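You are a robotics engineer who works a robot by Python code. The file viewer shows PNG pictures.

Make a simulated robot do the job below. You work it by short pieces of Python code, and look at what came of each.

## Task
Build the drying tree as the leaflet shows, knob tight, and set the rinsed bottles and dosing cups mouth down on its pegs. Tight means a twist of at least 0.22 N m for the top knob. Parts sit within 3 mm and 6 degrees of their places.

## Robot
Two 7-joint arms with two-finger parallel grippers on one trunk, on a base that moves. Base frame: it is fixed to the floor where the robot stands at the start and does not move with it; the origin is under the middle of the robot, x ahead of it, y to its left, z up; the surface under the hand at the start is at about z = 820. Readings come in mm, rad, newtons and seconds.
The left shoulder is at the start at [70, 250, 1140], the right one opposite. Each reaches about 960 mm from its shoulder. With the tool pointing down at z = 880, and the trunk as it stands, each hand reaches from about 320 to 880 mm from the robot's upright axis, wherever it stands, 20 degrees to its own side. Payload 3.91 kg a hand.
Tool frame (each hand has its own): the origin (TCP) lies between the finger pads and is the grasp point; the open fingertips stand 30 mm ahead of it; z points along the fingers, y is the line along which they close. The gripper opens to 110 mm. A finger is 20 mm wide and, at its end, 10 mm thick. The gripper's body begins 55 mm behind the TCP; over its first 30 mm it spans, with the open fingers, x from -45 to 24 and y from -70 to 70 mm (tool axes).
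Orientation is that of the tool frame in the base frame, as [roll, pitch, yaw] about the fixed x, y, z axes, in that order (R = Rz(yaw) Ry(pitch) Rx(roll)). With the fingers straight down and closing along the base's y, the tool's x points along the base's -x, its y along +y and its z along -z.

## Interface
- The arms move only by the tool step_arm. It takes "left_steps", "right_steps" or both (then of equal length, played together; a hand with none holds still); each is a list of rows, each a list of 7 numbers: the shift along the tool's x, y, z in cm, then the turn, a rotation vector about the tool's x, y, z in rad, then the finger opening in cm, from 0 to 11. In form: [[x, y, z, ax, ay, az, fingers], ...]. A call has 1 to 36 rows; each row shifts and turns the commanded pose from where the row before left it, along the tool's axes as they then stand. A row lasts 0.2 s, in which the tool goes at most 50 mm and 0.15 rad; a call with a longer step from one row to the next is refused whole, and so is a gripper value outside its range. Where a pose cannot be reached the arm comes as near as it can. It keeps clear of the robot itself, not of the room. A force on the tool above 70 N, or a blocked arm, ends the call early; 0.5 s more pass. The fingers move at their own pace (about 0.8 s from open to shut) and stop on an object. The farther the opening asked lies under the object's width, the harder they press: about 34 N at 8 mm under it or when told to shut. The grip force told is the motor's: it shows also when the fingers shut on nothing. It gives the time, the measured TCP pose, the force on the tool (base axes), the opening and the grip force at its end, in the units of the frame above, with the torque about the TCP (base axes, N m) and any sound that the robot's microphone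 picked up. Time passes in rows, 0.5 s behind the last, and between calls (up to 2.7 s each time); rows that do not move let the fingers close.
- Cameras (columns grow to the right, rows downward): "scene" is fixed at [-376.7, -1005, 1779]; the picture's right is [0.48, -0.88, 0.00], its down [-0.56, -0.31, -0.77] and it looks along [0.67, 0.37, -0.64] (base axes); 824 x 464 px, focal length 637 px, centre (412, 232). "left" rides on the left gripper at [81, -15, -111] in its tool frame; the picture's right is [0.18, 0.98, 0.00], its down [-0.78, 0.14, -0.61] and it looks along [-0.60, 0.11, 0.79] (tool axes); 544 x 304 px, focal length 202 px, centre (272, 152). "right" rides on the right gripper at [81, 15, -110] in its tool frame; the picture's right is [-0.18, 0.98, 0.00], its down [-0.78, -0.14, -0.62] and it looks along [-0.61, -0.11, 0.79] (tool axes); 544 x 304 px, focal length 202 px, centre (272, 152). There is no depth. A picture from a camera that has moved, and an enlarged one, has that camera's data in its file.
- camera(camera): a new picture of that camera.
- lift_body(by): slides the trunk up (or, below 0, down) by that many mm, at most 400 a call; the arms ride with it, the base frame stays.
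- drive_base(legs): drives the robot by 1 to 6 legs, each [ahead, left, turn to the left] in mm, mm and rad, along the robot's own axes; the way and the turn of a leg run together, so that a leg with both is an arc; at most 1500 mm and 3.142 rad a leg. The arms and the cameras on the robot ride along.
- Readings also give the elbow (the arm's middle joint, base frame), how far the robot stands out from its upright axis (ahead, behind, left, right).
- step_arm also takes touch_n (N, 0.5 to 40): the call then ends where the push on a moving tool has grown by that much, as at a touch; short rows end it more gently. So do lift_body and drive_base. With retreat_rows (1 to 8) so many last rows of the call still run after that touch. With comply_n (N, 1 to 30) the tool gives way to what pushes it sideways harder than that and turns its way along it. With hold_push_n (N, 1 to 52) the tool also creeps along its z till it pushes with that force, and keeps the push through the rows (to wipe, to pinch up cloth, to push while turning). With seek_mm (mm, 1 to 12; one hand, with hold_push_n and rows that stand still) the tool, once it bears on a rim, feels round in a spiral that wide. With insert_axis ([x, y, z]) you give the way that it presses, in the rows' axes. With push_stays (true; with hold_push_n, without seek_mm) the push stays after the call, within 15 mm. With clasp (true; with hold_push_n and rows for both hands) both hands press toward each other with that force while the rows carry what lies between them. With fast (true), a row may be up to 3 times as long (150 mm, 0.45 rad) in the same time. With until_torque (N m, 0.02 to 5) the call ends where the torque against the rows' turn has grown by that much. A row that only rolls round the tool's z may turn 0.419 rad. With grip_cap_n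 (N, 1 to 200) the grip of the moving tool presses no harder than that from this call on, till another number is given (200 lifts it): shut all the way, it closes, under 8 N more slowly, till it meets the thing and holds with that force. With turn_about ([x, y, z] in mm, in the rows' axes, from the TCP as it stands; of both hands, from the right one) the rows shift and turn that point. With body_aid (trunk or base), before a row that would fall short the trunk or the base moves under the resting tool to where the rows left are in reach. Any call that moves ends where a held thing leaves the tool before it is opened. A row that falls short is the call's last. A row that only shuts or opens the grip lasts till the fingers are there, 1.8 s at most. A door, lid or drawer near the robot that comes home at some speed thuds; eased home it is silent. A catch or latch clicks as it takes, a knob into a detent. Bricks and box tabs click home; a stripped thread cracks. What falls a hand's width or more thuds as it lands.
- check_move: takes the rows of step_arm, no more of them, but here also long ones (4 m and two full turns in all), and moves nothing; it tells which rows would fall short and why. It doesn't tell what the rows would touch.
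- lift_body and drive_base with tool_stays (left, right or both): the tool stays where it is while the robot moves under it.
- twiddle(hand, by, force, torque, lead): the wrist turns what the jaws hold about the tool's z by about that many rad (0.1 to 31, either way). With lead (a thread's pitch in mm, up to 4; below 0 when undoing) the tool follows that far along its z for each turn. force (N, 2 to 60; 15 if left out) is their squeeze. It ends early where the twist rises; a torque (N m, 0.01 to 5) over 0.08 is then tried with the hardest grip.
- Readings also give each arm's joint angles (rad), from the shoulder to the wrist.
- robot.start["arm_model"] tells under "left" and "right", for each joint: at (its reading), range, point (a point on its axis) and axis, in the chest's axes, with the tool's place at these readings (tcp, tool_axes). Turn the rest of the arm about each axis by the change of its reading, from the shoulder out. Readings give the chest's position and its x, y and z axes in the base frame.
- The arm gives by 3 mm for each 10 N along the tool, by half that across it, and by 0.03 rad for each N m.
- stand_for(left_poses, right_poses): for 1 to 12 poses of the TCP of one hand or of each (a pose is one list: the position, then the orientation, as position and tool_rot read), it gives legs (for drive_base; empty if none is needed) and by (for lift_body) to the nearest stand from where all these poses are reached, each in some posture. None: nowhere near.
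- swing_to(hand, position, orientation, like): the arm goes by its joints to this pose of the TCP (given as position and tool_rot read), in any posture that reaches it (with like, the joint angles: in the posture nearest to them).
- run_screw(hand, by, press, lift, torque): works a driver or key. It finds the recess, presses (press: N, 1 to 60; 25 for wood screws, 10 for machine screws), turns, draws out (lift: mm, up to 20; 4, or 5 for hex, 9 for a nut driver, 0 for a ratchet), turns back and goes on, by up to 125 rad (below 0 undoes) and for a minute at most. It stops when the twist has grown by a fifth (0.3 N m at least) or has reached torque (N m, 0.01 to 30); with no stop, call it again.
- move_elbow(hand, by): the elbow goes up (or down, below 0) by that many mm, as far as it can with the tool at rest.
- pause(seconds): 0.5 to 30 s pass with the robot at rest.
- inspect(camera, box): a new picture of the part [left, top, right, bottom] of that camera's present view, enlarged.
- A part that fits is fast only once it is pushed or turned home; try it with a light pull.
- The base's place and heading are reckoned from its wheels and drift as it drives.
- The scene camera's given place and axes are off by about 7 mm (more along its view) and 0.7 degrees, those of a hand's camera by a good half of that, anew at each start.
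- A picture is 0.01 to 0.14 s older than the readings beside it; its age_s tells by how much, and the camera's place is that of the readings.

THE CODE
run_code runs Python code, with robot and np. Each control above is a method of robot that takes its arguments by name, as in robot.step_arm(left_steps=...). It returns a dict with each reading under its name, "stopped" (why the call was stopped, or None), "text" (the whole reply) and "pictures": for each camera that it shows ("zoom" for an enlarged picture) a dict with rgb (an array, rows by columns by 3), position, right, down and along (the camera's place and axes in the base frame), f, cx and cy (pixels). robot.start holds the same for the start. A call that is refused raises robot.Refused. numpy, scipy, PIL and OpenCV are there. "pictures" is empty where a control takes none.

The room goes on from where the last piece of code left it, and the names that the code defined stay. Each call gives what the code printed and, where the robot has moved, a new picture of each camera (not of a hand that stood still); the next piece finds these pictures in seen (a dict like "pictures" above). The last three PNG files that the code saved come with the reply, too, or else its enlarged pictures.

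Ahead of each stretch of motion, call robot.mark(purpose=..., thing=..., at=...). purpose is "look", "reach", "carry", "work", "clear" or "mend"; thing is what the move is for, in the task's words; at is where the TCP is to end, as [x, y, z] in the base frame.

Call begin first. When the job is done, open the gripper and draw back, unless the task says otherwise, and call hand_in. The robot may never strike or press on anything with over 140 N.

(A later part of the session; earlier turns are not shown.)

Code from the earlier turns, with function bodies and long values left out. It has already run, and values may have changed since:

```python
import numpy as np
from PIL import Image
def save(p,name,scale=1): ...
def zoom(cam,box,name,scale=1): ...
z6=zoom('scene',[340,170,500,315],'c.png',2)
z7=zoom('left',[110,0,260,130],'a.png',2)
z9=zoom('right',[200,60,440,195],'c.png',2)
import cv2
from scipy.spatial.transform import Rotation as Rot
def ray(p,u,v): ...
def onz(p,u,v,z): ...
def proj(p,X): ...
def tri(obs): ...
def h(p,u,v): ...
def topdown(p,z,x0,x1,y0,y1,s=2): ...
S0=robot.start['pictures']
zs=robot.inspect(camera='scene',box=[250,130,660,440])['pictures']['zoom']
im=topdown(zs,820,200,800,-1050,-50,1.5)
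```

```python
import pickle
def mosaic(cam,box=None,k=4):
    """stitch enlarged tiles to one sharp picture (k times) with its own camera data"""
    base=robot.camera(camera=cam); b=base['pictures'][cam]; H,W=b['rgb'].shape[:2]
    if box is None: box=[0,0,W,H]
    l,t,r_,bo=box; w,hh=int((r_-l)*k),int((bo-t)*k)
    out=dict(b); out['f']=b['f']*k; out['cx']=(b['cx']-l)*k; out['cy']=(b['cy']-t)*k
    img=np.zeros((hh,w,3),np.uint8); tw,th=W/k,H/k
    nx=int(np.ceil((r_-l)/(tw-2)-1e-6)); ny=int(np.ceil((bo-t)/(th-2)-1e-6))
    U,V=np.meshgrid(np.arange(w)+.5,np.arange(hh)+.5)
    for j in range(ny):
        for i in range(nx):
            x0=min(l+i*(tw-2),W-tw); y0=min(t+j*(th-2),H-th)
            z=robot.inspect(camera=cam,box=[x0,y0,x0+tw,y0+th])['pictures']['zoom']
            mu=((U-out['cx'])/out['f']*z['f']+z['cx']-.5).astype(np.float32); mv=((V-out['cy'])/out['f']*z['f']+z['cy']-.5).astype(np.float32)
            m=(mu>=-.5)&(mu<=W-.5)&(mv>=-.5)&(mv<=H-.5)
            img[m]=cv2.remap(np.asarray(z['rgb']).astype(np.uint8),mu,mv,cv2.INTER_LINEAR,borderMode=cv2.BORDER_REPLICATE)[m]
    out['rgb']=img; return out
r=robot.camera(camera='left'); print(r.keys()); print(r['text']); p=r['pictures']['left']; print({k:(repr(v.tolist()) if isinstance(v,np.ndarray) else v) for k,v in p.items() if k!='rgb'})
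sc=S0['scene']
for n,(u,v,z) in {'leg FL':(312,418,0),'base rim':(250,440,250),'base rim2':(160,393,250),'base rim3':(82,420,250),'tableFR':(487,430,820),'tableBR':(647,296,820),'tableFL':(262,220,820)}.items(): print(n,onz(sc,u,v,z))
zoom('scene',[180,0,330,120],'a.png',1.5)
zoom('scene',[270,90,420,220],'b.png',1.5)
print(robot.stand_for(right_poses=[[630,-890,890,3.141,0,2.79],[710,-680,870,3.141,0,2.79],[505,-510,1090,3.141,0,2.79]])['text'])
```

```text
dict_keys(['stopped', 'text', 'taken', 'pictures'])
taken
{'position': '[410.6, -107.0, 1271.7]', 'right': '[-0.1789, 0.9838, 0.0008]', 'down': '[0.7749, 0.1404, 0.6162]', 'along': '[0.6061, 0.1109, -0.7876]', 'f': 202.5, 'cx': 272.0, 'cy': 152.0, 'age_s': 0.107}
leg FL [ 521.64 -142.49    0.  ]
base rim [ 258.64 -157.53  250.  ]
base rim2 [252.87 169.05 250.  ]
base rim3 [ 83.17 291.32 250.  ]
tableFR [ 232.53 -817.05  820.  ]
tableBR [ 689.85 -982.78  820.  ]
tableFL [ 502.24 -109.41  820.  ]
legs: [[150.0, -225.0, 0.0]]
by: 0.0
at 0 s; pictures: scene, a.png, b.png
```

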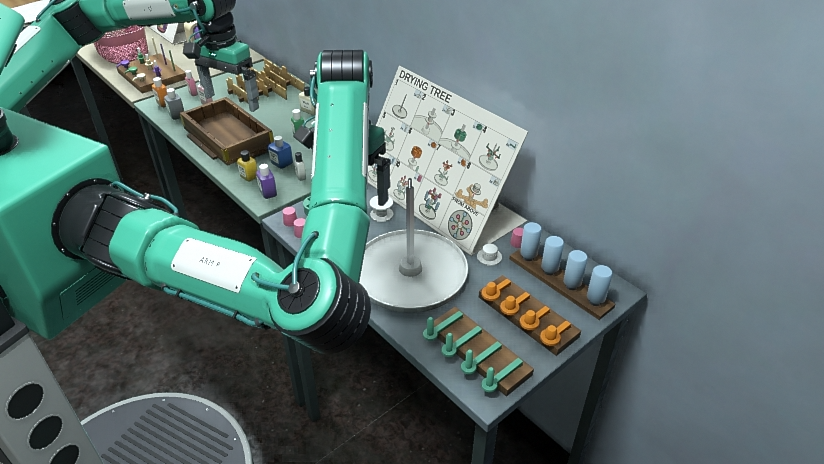

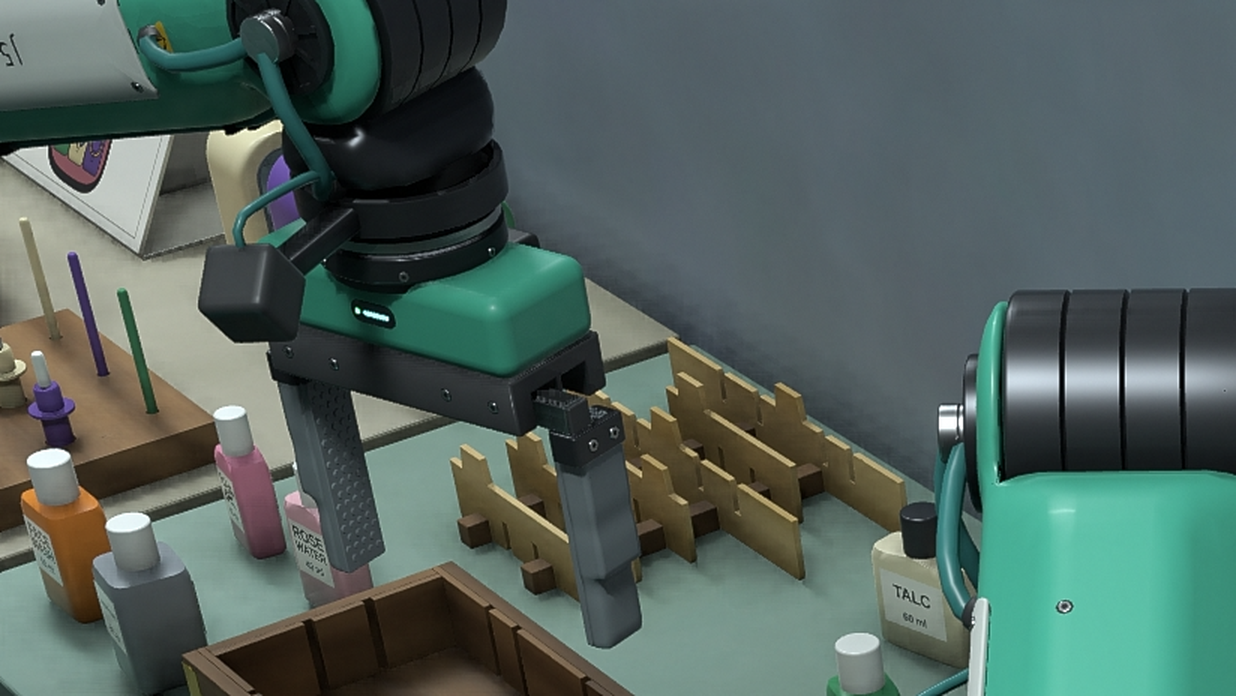

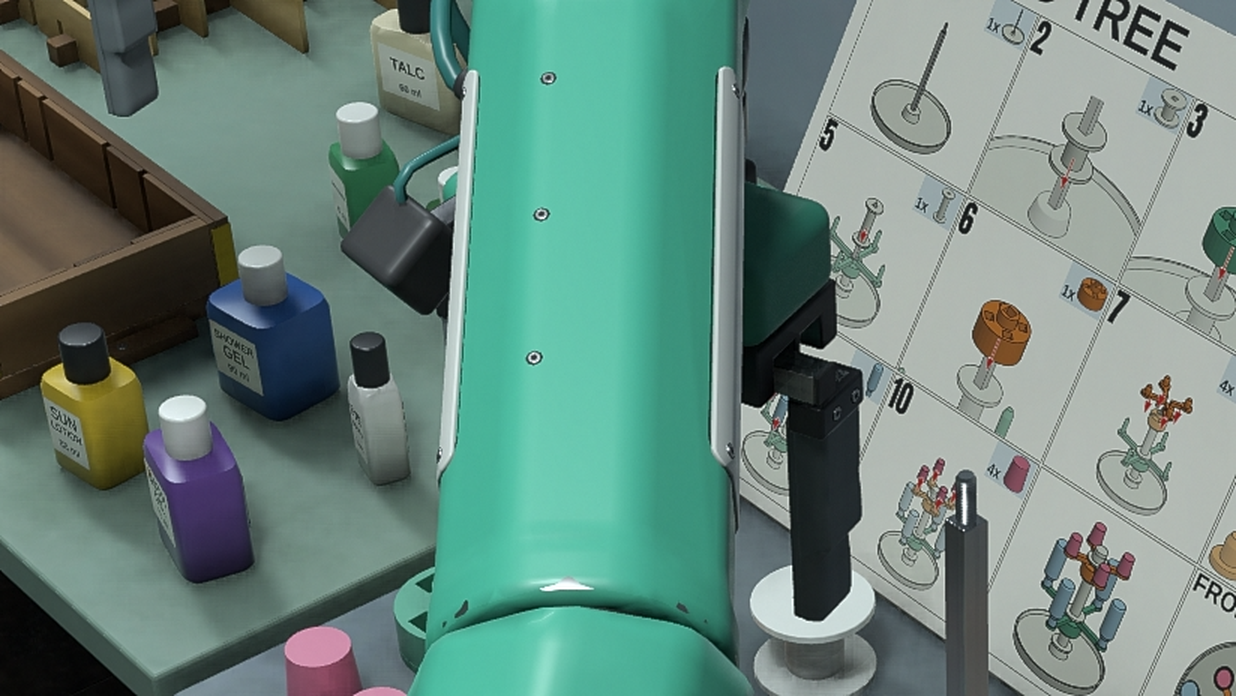

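```python
M0={}
M0['scene']=mosaic('scene',[250,50,660,440],4)
M0['left']=mosaic('left',[0,0,400,200],4)
M0['right']=mosaic('right',[80,0,460,200],4)
save(M0['scene'],'a.png');save(M0['left'],'b.png');save(M0['right'],'c.png')
AM=robot.start['arm_model']
def fk(hand,q,allpts=False):
    m=AM[hand];R=np.eye(3);t=np.zeros(3);P=[];A=[]
    for i in range(7):
        a=np.array(m['axis'][i]);a=a/np.linalg.norm(a);p=np.array(m['point'][i])
        P.append(R@p+t);A.append(R@a)
        Ri=Rot.from_rotvec(a*(q[i]-m['at'][i])).as_matrix()
        t=R@(p-Ri@p)+t;R=R@Ri
    T=R@np.array(m['tcp'])+t; Rt=R@np.array(m['tool_axes']).T
    return (T,Rt,np.array(P),np.array(A)) if allpts else (T,Rt)
print(fk('left',AM['left']['at']))
for hand in('left','right'):
    print(hand,fk(hand,[0]*7,True))
```

```text
(array([485.7, -88.3,  24.9]), array([[-1.  , -0.  ,  0.01],
       [-0.  ,  1.  , -0.  ],
       [-0.01, -0.  , -1.  ]]))
left (array([  69.61,  250.36, -960.01]), array([[-1.,  0.,  0.],
       [ 0.,  1., -0.],
       [-0., -0., -1.]]), array([[  66.7 ,  176.8 ,    0.2 ],
       [  66.66,  252.4 ,    0.05],
       [  67.05,  252.14, -119.98],
       [  87.89,  251.53, -399.9 ],
       [  68.23,  251.3 , -518.39],
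       [  68.99,  250.82, -770.01],
       [  69.23,  250.69, -825.01]]), array([[ 0., -1.,  0.],
       [ 1.,  0.,  0.],
       [-0.,  0.,  1.],
       [ 0., -1.,  0.],
       [-0.,  0.,  1.],
       [ 0., -1.,  0.],
       [-0.,  0.,  1.]]))
right (array([  69.42, -249.78, -959.02]), array([[-1.,  0.,  0.],
       [ 0.,  1., -0.],
       [-0., -0., -1.]]), array([[  66.7 , -172.  ,    0.9 ],
       [  66.66, -247.6 ,    1.01],
       [  67.03, -247.92, -119.06],
       [  87.89, -248.51, -399.02],
       [  68.26, -248.68, -517.47],
       [  68.88, -249.26, -769.01],
       [  68.97, -249.42, -824.01]]), array([[ 0., -1.,  0.],
       [-1.,  0., -0.],
       [ 0., -0., -1.],
       [-0., -1.,  0.],
       [ 0., -0., -1.],
       [-0., -1.,  0.],
       [ 0., -0., -1.]]))
at 0 s; pictures: a.png, b.png, c.png
```

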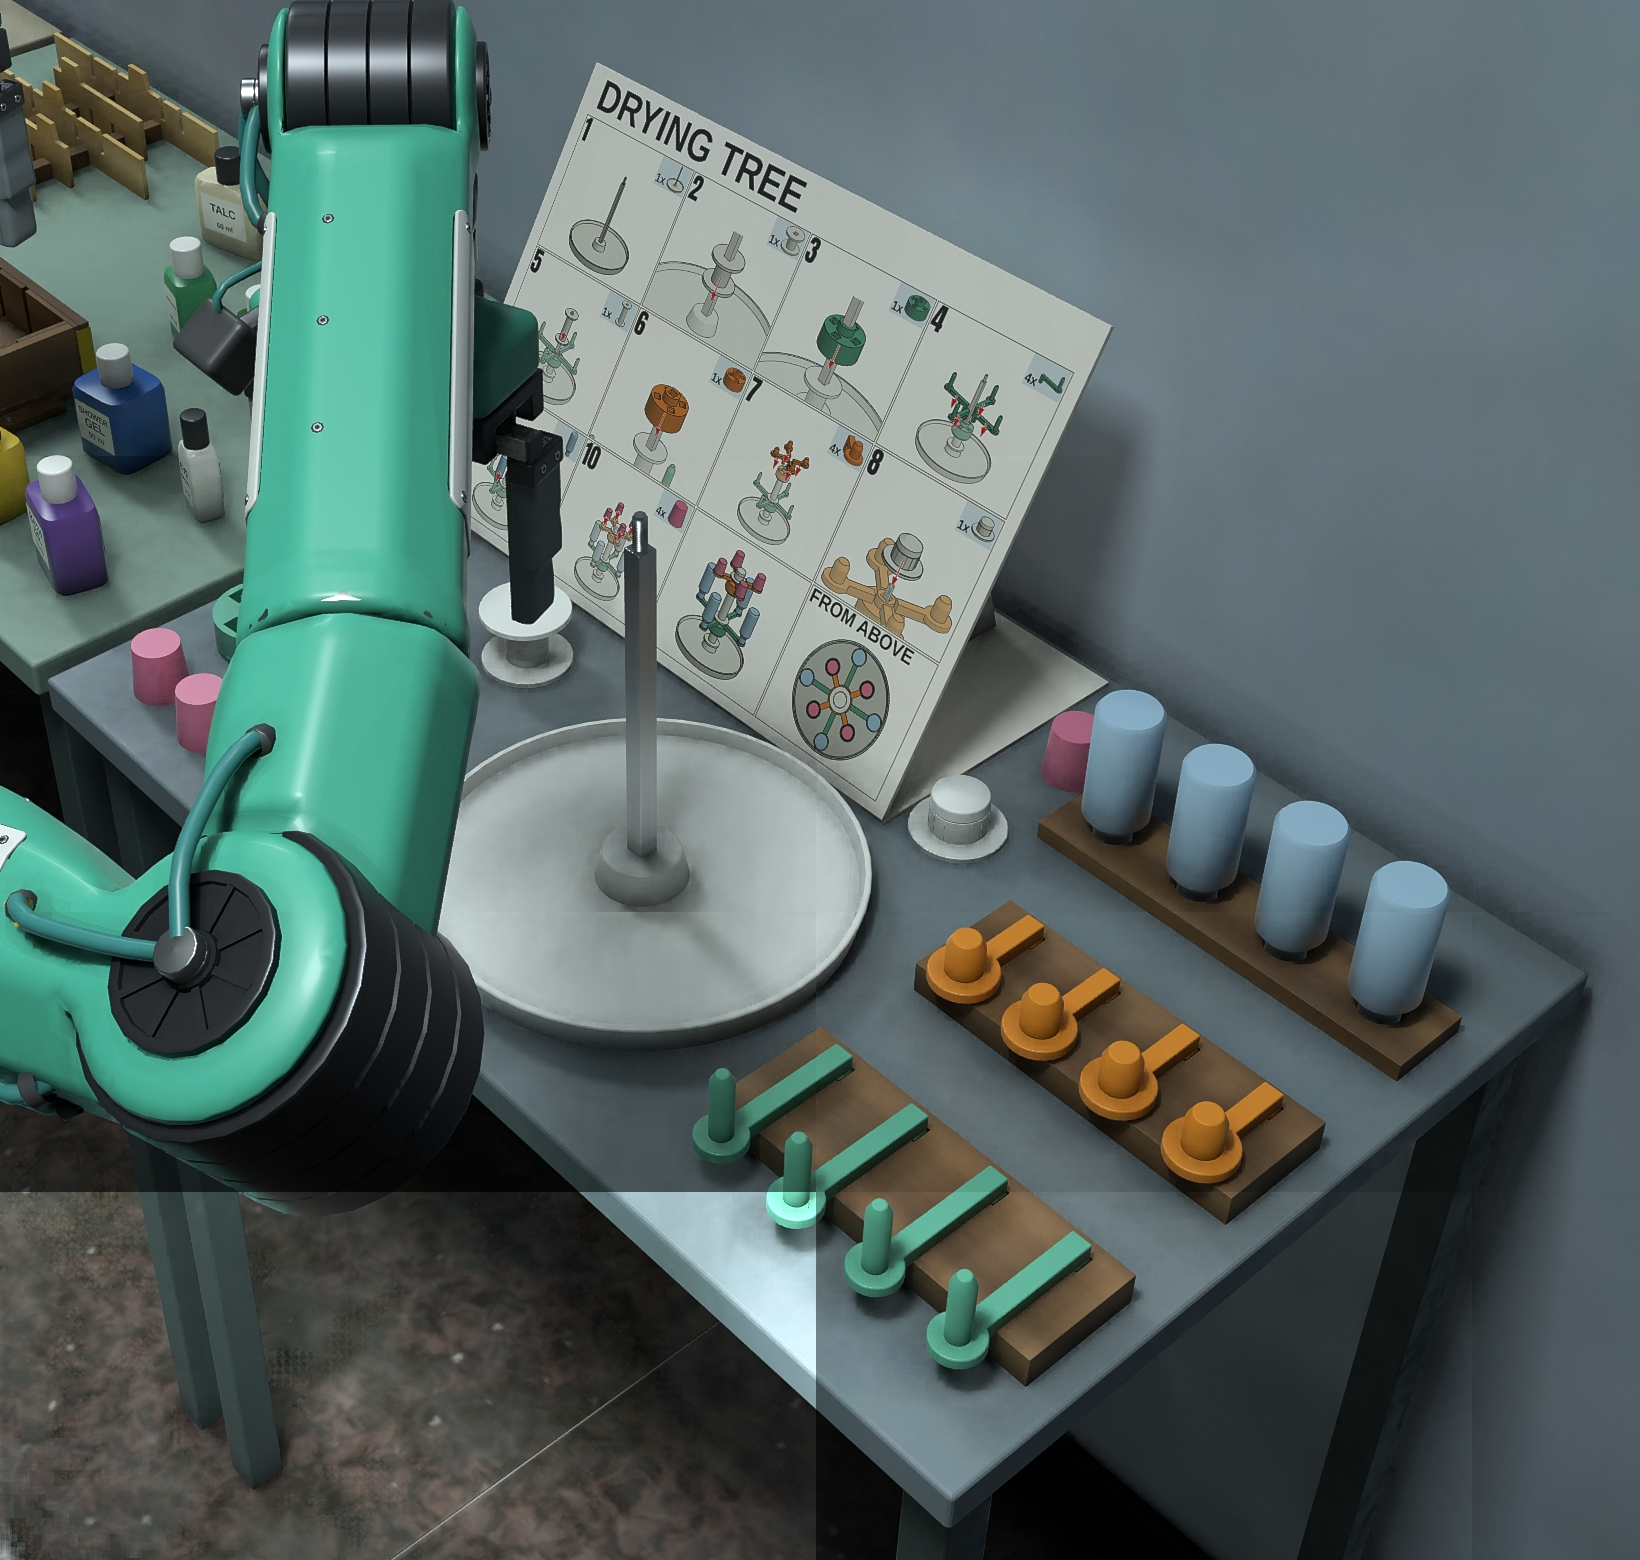

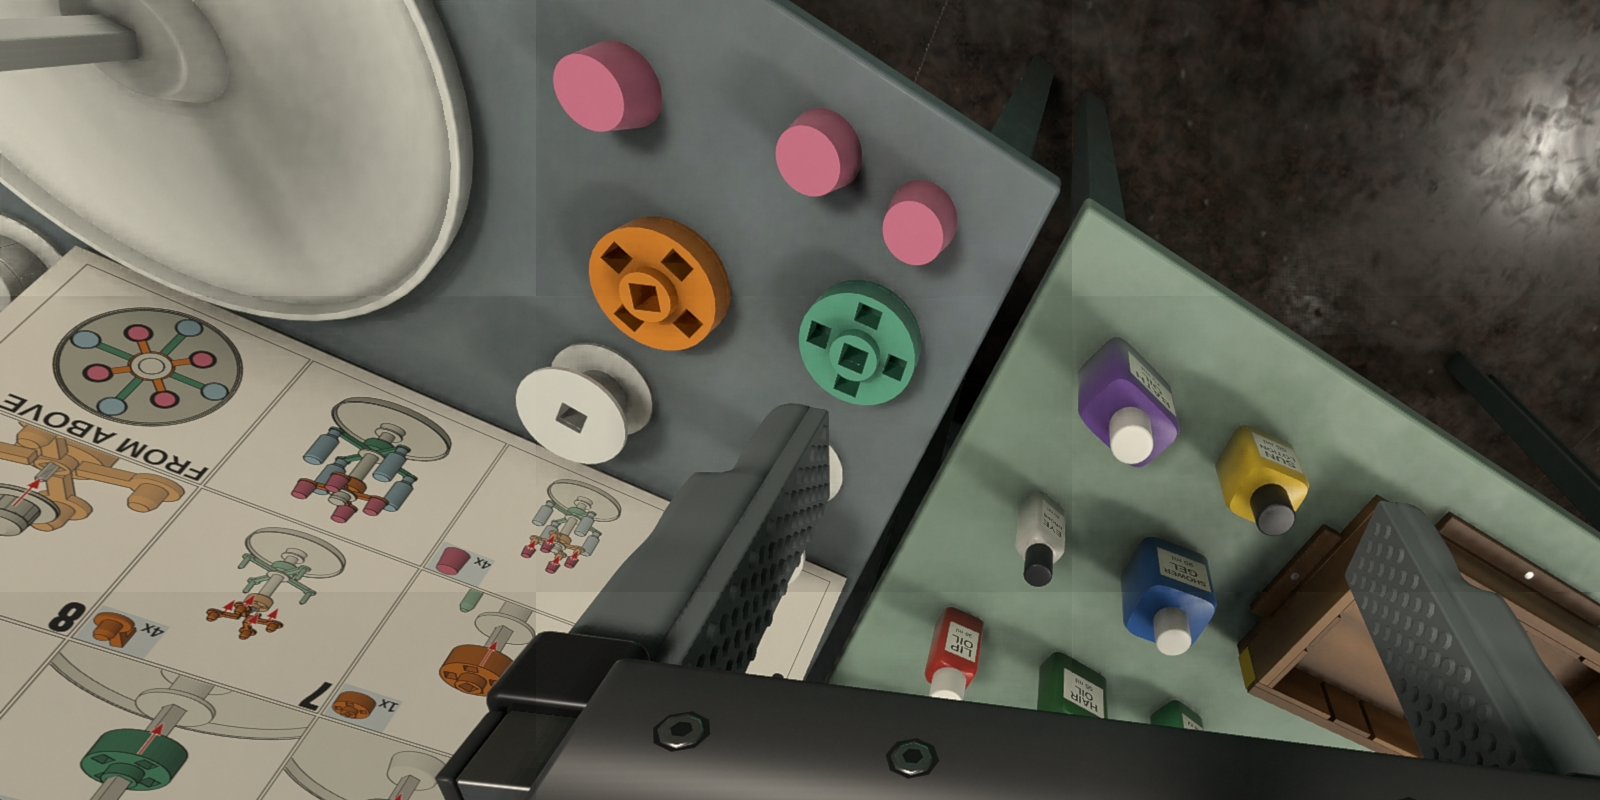

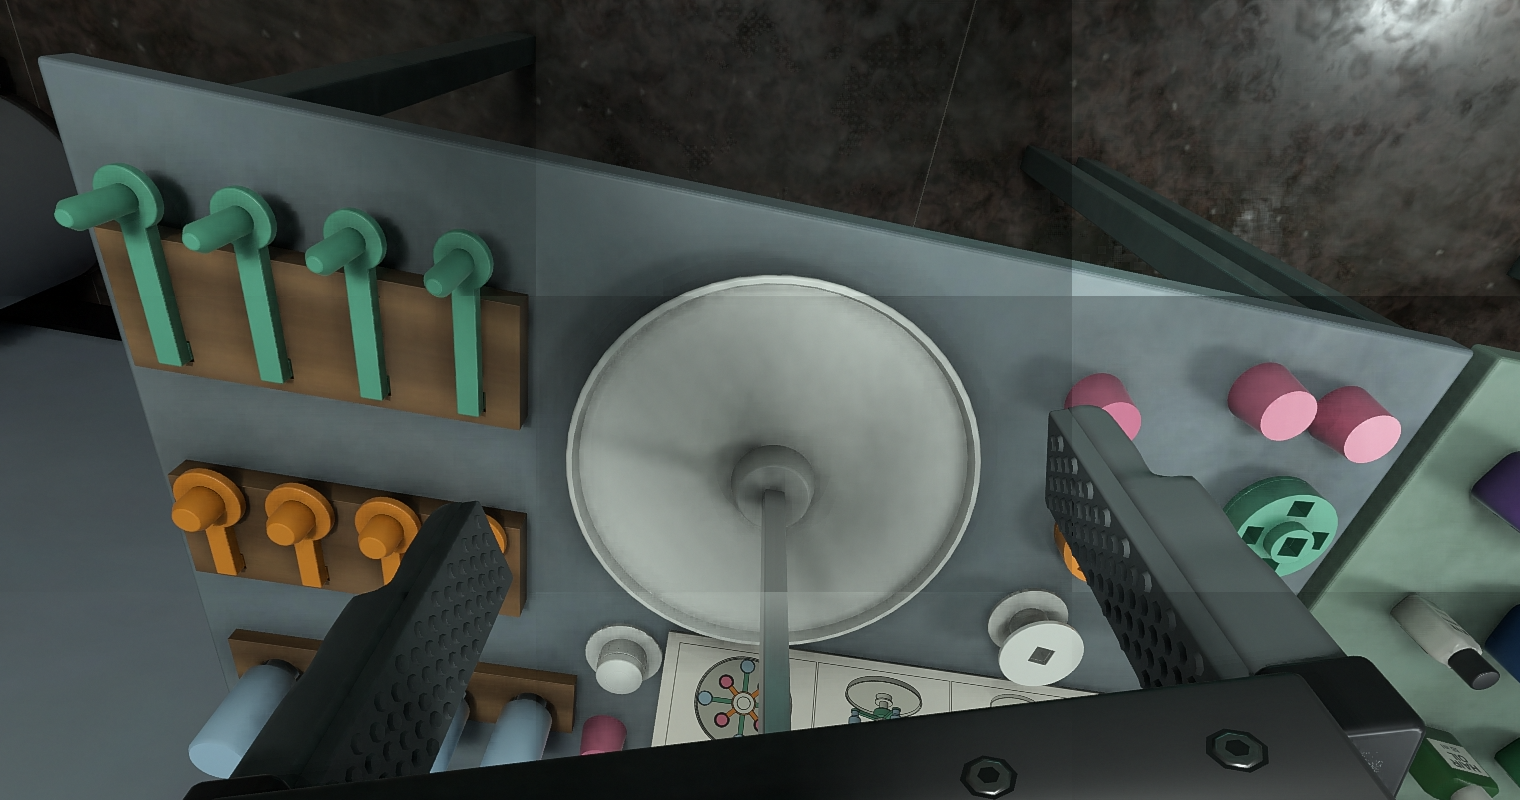

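```python
from scipy.optimize import least_squares
def corr(p,d):
    """camera with correction d=(shift along own right,down,along; rotvec in own axes)"""
    B=np.array([p['right'],p['down'],p['along']],float).T
    U,_,Vt=np.linalg.svd(B);B=U@Vt
    q=dict(p);q['position']=np.array(p['position'])+B@d[:3];B2=B@Rot.from_rotvec(d[3:]).as_matrix()
    q['right'],q['down'],q['along']=B2.T;return q
OB={'scene':dict(FL=(50,682),FR=(951,1505),BR=(1586,975),lbr=(884,818),lc=(841,700),cupB=(199,688),cupC=(156,643),g1=(722,1075),g2=(799,1139),g3=(880,1206),g4=(964,1277),o2=(1045,993),o3=(1125,1052),o4=(1208,1113),knob=(961,793),grFL=(822,1027),grFR=(1135,1277),sp=(525,610),orNR=(1227,1199),boNR=(1398,1060),boNL=(1038,821)),
'right':dict(FL=(1472,352),FR=(40,58),lbr=(668,633),lc=(743,703),cupB=(1287,415),cupC=(1371,438),g1=(435,284),g2=(317,261),g3=(193,239),g4=(65,216),o2=(379,543),o3=(284,528),o4=(188,515),knob=(619,675),grFL=(520,429),grFR=(135,365),sp=(1041,656),gh=(1293,547),orNR=(170,472),boNR=(229,638),boNL=(575,684)),
'left':dict(FL=(1060,180),lbr=(78,248),lc=(151,366),cupB=(809,160),cupC=(913,236),sp=(571,416),gh=(852,359))}
names=[n for n in set(sum([list(o) for o in OB.values()],[])) if sum(n in o for o in OB.values())>1]
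X0=np.array([tri([(M0[c],*OB[c][n]) for c in OB if n in OB[c]])[0] for n in names])
def res(x):
    r=[];X=x[18:].reshape(-1,3)
    for i,c in enumerate(OB):
        d=x[6*i:6*i+6];p=corr(M0[c],d)
        for n,uv in OB[c].items():
            if n in names: r+=list((proj(p,X[names.index(n)])-uv)/1.5)
        s=(4.5,.007) if c=='scene' else (2.5,.004)
        r+=list(d[:3]/s[0])+list(d[3:]/s[1])
    return np.array(r)
f=least_squares(res,np.r_[np.zeros(18),X0.ravel()],loss='soft_l1')
print(f.cost,f.x[:18].reshape(3,6)*[1,1,1,57.3,57.3,57.3])
X=dict(zip(names,f.x[18:].reshape(-1,3)))
for n in sorted(X): print(n,X[n])
C0={c:corr(M0[c],f.x[6*i:6*i+6]) for i,c in enumerate(OB)}
print('post base',tri([(C0['scene'],642,844),(C0['right'],773,497),(C0['left'],120,42)]))
```

```text
20.398012704514954 [[-0.38  7.59 -1.2   0.07 -0.13  0.31]
 [ 3.21  0.87 -0.7   0.21  0.09 -0.43]
 [-1.97 -0.13  0.35 -0.03 -0.24 -0.  ]]
FL [ 494.99 -109.92  819.32]
FR [ 233.46 -814.    816.01]
boNL [ 645.72 -685.61  832.37]
boNR [ 560.5  -911.45  834.98]
cupB [ 499.89 -223.81  853.56]
cupC [ 523.25 -174.99  853.5 ]
g1 [ 346.17 -642.6   890.03]
g2 [ 328.04 -691.19  889.58]
g3 [ 309.87 -740.17  890.1 ]
g4 [ 291.47 -788.68  890.67]
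gh [ 589.94 -203.8   856.03]
grFL [ 441.81 -650.72  838.45]
grFR [ 368.08 -844.58  839.46]
knob [ 629.81 -644.83  847.94]
lbr [ 614.43 -606.94  825.93]
lc [ 654.4  -559.59  864.7 ]
o2 [ 487.9  -748.94  868.13]
o3 [ 467.71 -798.06  869.72]
o4 [ 448.28 -846.32  871.12]
orNR [ 431.46 -866.45  839.63]
sp [ 648.46 -354.29  859.28]
post base (array([ 505.68, -512.37,  851.25]), [0.74, 1.64, 1.07])
at 0 s; pictures: none, as the robot has not moved
```

```python
def zat(p,u,v,xy):
    o,d=ray(p,u,v);t=((np.array(xy)-o[:2])@d[:2])/(d[:2]@d[:2]);return o+t*d
print('stud top',zat(C0['scene'],639,517,(505.7,-512.4)),'shoulder',zat(C0['scene'],640,548,(505.7,-512.4)))
print('bottle1 top',tri([(C0['scene'],1409,884),(C0['right'],218,755)]))
def topdown(p,z,x0,x1,y0,y1,s=2):
    xs=x1-(np.arange(int((x1-x0)*s))+.5)/s;ys=y1-(np.arange(int((y1-y0)*s))+.5)/s
    X_,Y_=np.meshgrid(xs,ys,indexing='ij')
    uv=(proj(p,np.stack([X_,Y_,np.full_like(X_,z)],-1))-.5).astype(np.float32)
    return cv2.remap(np.asarray(p['rgb']).astype(np.uint8),uv[...,0],uv[...,1],cv2.INTER_CUBIC)
def grid(im,x0,x1,y0,y1,s,st=20):
    im=im.copy()
    for x in range(int(np.ceil(x0/st))*st,int(x1)+1,st):
        r=int((x1-x)*s);cv2.line(im,(0,r),(8,r),(255,255,0),1);cv2.putText(im,str(x),(10,r+4),0,.4,(255,255,0))
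        for y in range(int(np.ceil(y0/st))*st,int(y1)+1,st):
            cv2.drawMarker(im,(int((y1-y)*s),r),(255,255,0),0,5)
    for y in range(int(np.ceil(y0/st))*st,int(y1)+1,st):
        c=int((y1-y)*s);cv2.putText(im,str(y),(c-16,12),0,.4,(255,255,0))
    return im
def td(p,z,x0,x1,y0,y1,s,name,st=20):
    Image.fromarray(grid(topdown(p,z,x0,x1,y0,y1,s),x0,x1,y0,y1,s,st)).save(name)
td(C0['left'],857,460,720,-420,-130,4,'a.png')
td(C0['scene'],847,260,600,-900,-600,3.5,'b.png')
zz=robot.inspect(camera='scene',box=[385,170,435,220])['pictures']['zoom'];zz=corr(zz,f.x[:6])
td(zz,1033,485,525,-532,-492,20,'c.png',10)
```

```text
stud top [ 505.64 -512.3  1065.76] shoulder [ 505.81 -512.6  1047.35]
bottle1 top (array([ 593.65, -891.9 ,  918.2 ]), [0.65, 0.65])
at 0 s; pictures: a.png, b.png, c.png
```

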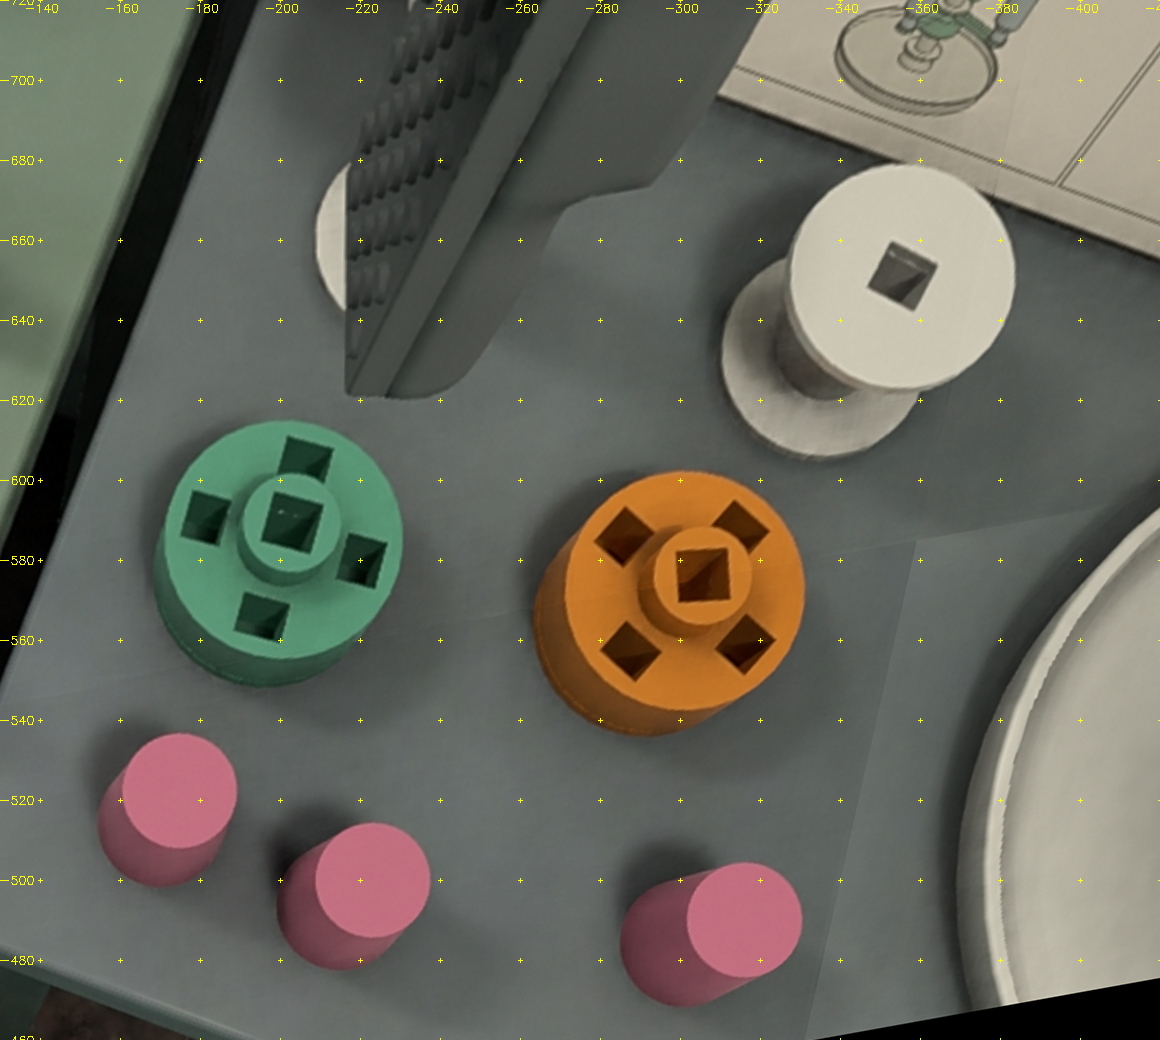

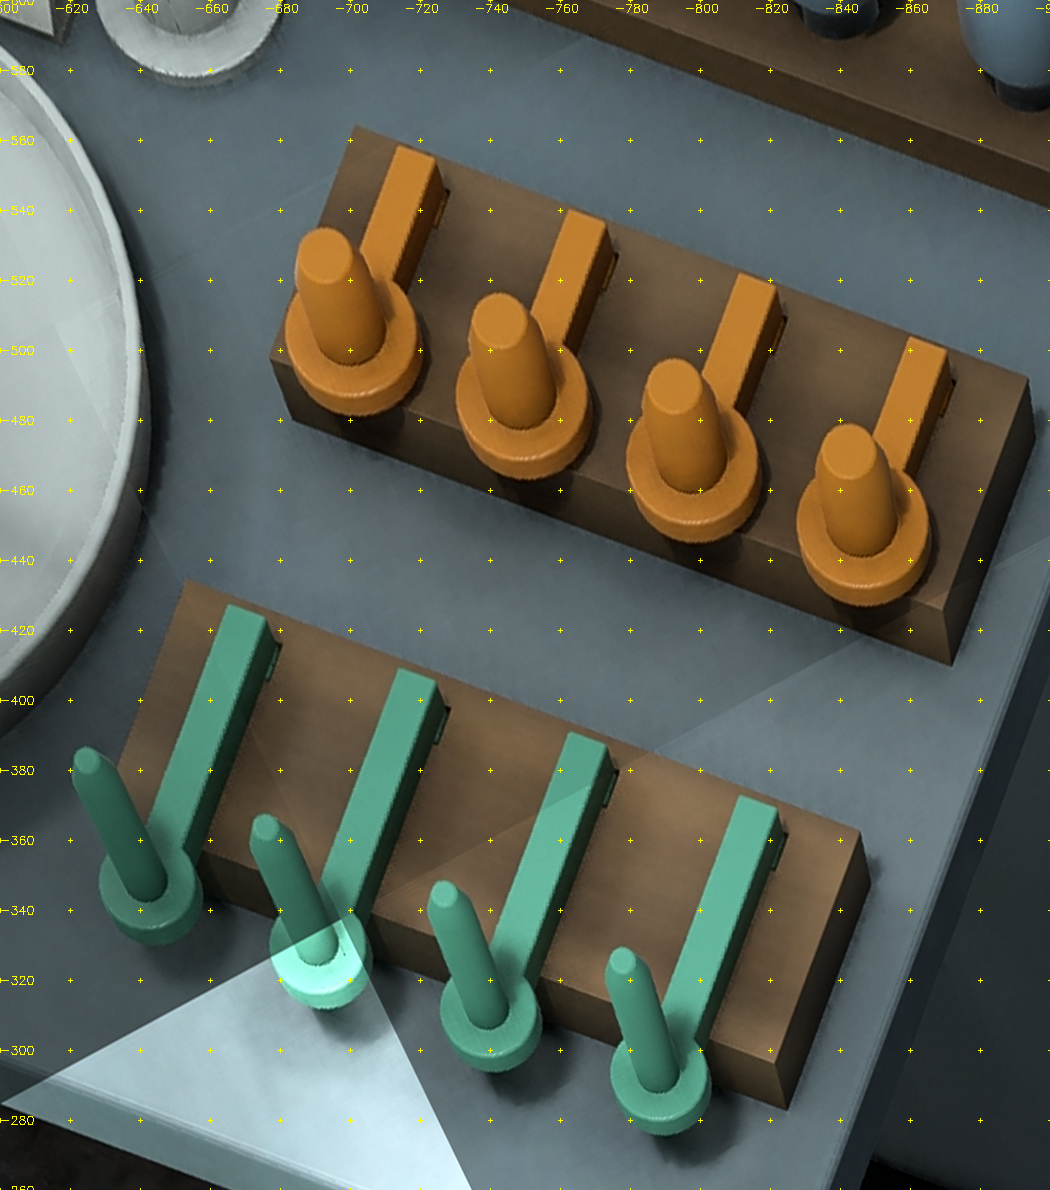

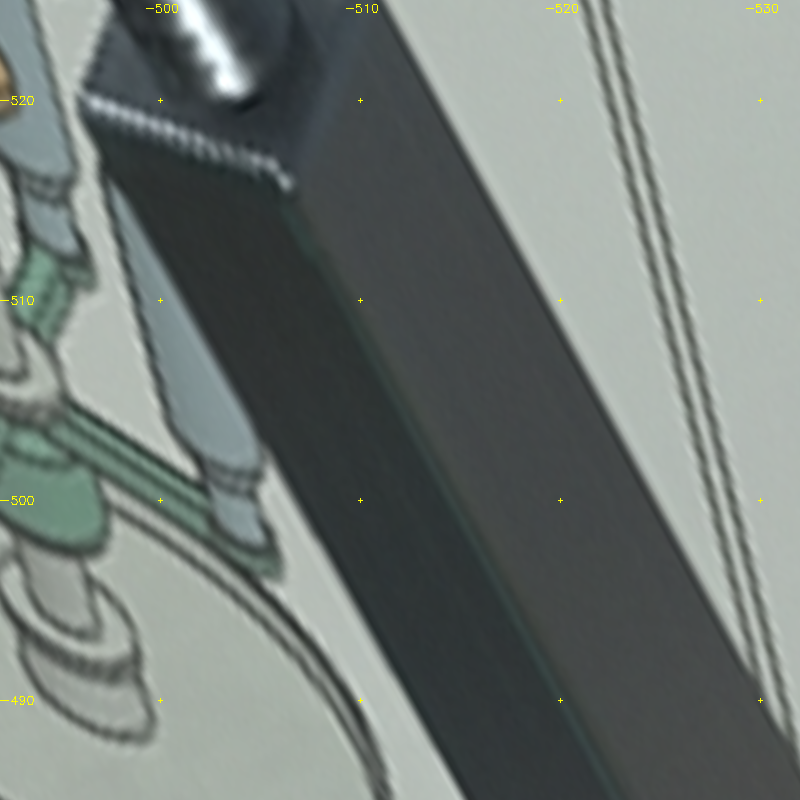

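```python
PSI=np.radians(-20.4)
Rz=lambda a:Rot.from_euler('z',a).as_matrix()
def T2B(u,v,z=0): return Rz(PSI)@np.array([u,v,z],float)
def B2T(p): return Rz(-PSI)@np.asarray(p,float)
print('purple cap',B2T(tri([(C0['scene'],55,468),(C0['left'],1131,443)])[0]),'eye drops',B2T(tri([(C0['scene'],194,416),(C0['left'],1038,572)])[0]))
for n in('sp','gh','cupB','cupC','knob','lbr','g1','g4','o2','FL','FR'):print(n,B2T(X[n]))
goal=T2B(130,-280)
al=Rz(-PSI/2)@goal/np.sinc(PSI/2/np.pi)
print(goal,al)
robot.mark(purpose='reach',thing='short spacer',at=list(T2B(623,-373,1161)))
r=robot.drive_base(legs=[[float(al[0]),float(al[1]),float(PSI)]])
print(r['text']); last=r
```

```text
purple cap [571.69 153.16 900.85] eye drops [670.11 152.21 896.14]
sp [ 731.28 -106.03  859.28]
gh [623.98  14.62 856.03]
cupB [546.55 -35.53 853.56]
cupC [551.43  18.38 853.5 ]
knob [ 815.08 -384.85  847.94]
lbr [ 787.46 -354.71  825.93]
g1 [ 548.45 -481.64  890.03]
g4 [ 548.1  -637.62  890.67]
o2 [ 718.36 -531.89  868.13]
FL [502.26  69.51 819.32]
FR [ 502.55 -681.57  816.01]
[  24.25 -307.75    0.  ] [  78.78 -300.18    0.  ]
clock: 2.7
left_position: [452.7, -564.5, 1160.8]
left_tool_rot: [3.14, -0.003, 2.779]
left_contact_force: [0.6, 0.1, -0.3]
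left_torque: [-0.01, 0.03, 0.0]
left_finger_gap: 109.9
left_gripper_force: 0.0
left_joint angles: [1.881, 0.093, -1.377, 1.543, -1.262, 1.792, -1.627]
left_elbow: [538.4, -211.7, 1266.1]
right_position: [174.4, -883.2, 1160.8]
right_tool_rot: [3.141, -0.002, 2.78]
right_contact_force: [0.2, 0.8, -0.1]
right_torque: [-0.03, 0.0, -0.01]
right_finger_gap: 109.5
right_gripper_force: 0.1
right_joint angles: [0.689, 1.775, -0.162, 2.101, -1.14, 1.936, -2.618]
right_elbow: [-171.6, -917.4, 1209.0]
trunk travel left (down, up): [-575.0, 365.0]
robot x, y, heading: [27.9, -305.8, -0.361]
stands out: [542.0, 290.0, 331.0, 723.0]
chest position: [26.2, -307.8, 1139.4]
chest axes: [[0.9356, -0.3531, -0.0028], [0.3531, 0.9356, 0.0017], [0.002, -0.0026, 1.0]]
at 3 s; pictures: scene, right, left
```

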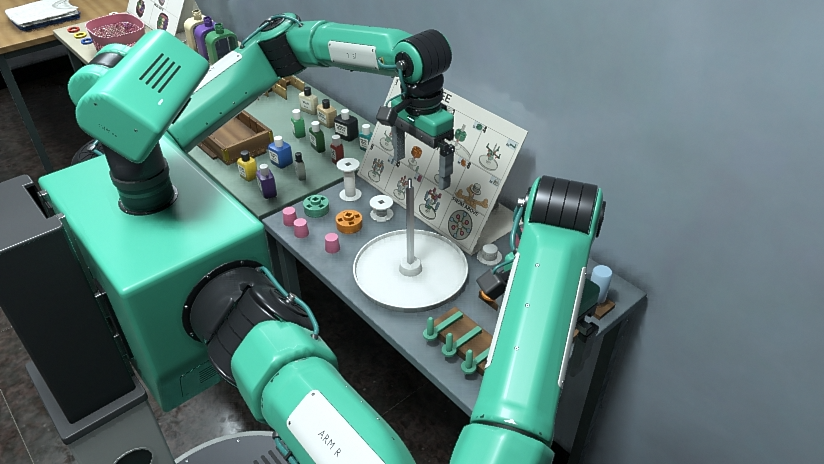

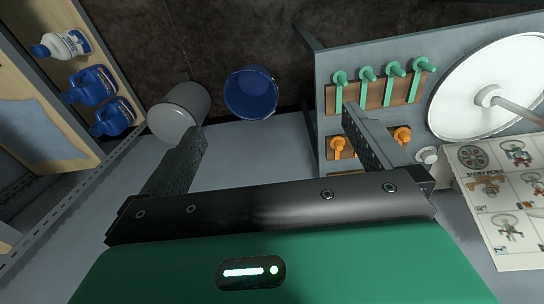

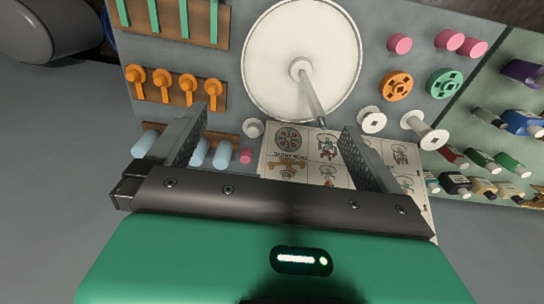

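```python
M1={}
M1['scene']=mosaic('scene',[250,50,660,440],4)
M1['left']=mosaic('left',[100,0,500,200],4)
M1['right']=mosaic('right',[290,0,544,304],4)
ST1=last
save(M1['scene'],'a.png');save(M1['left'],'b.png');save(M1['right'],'c.png')
```

```text
at 3 s; pictures: a.png, b.png, c.png
```

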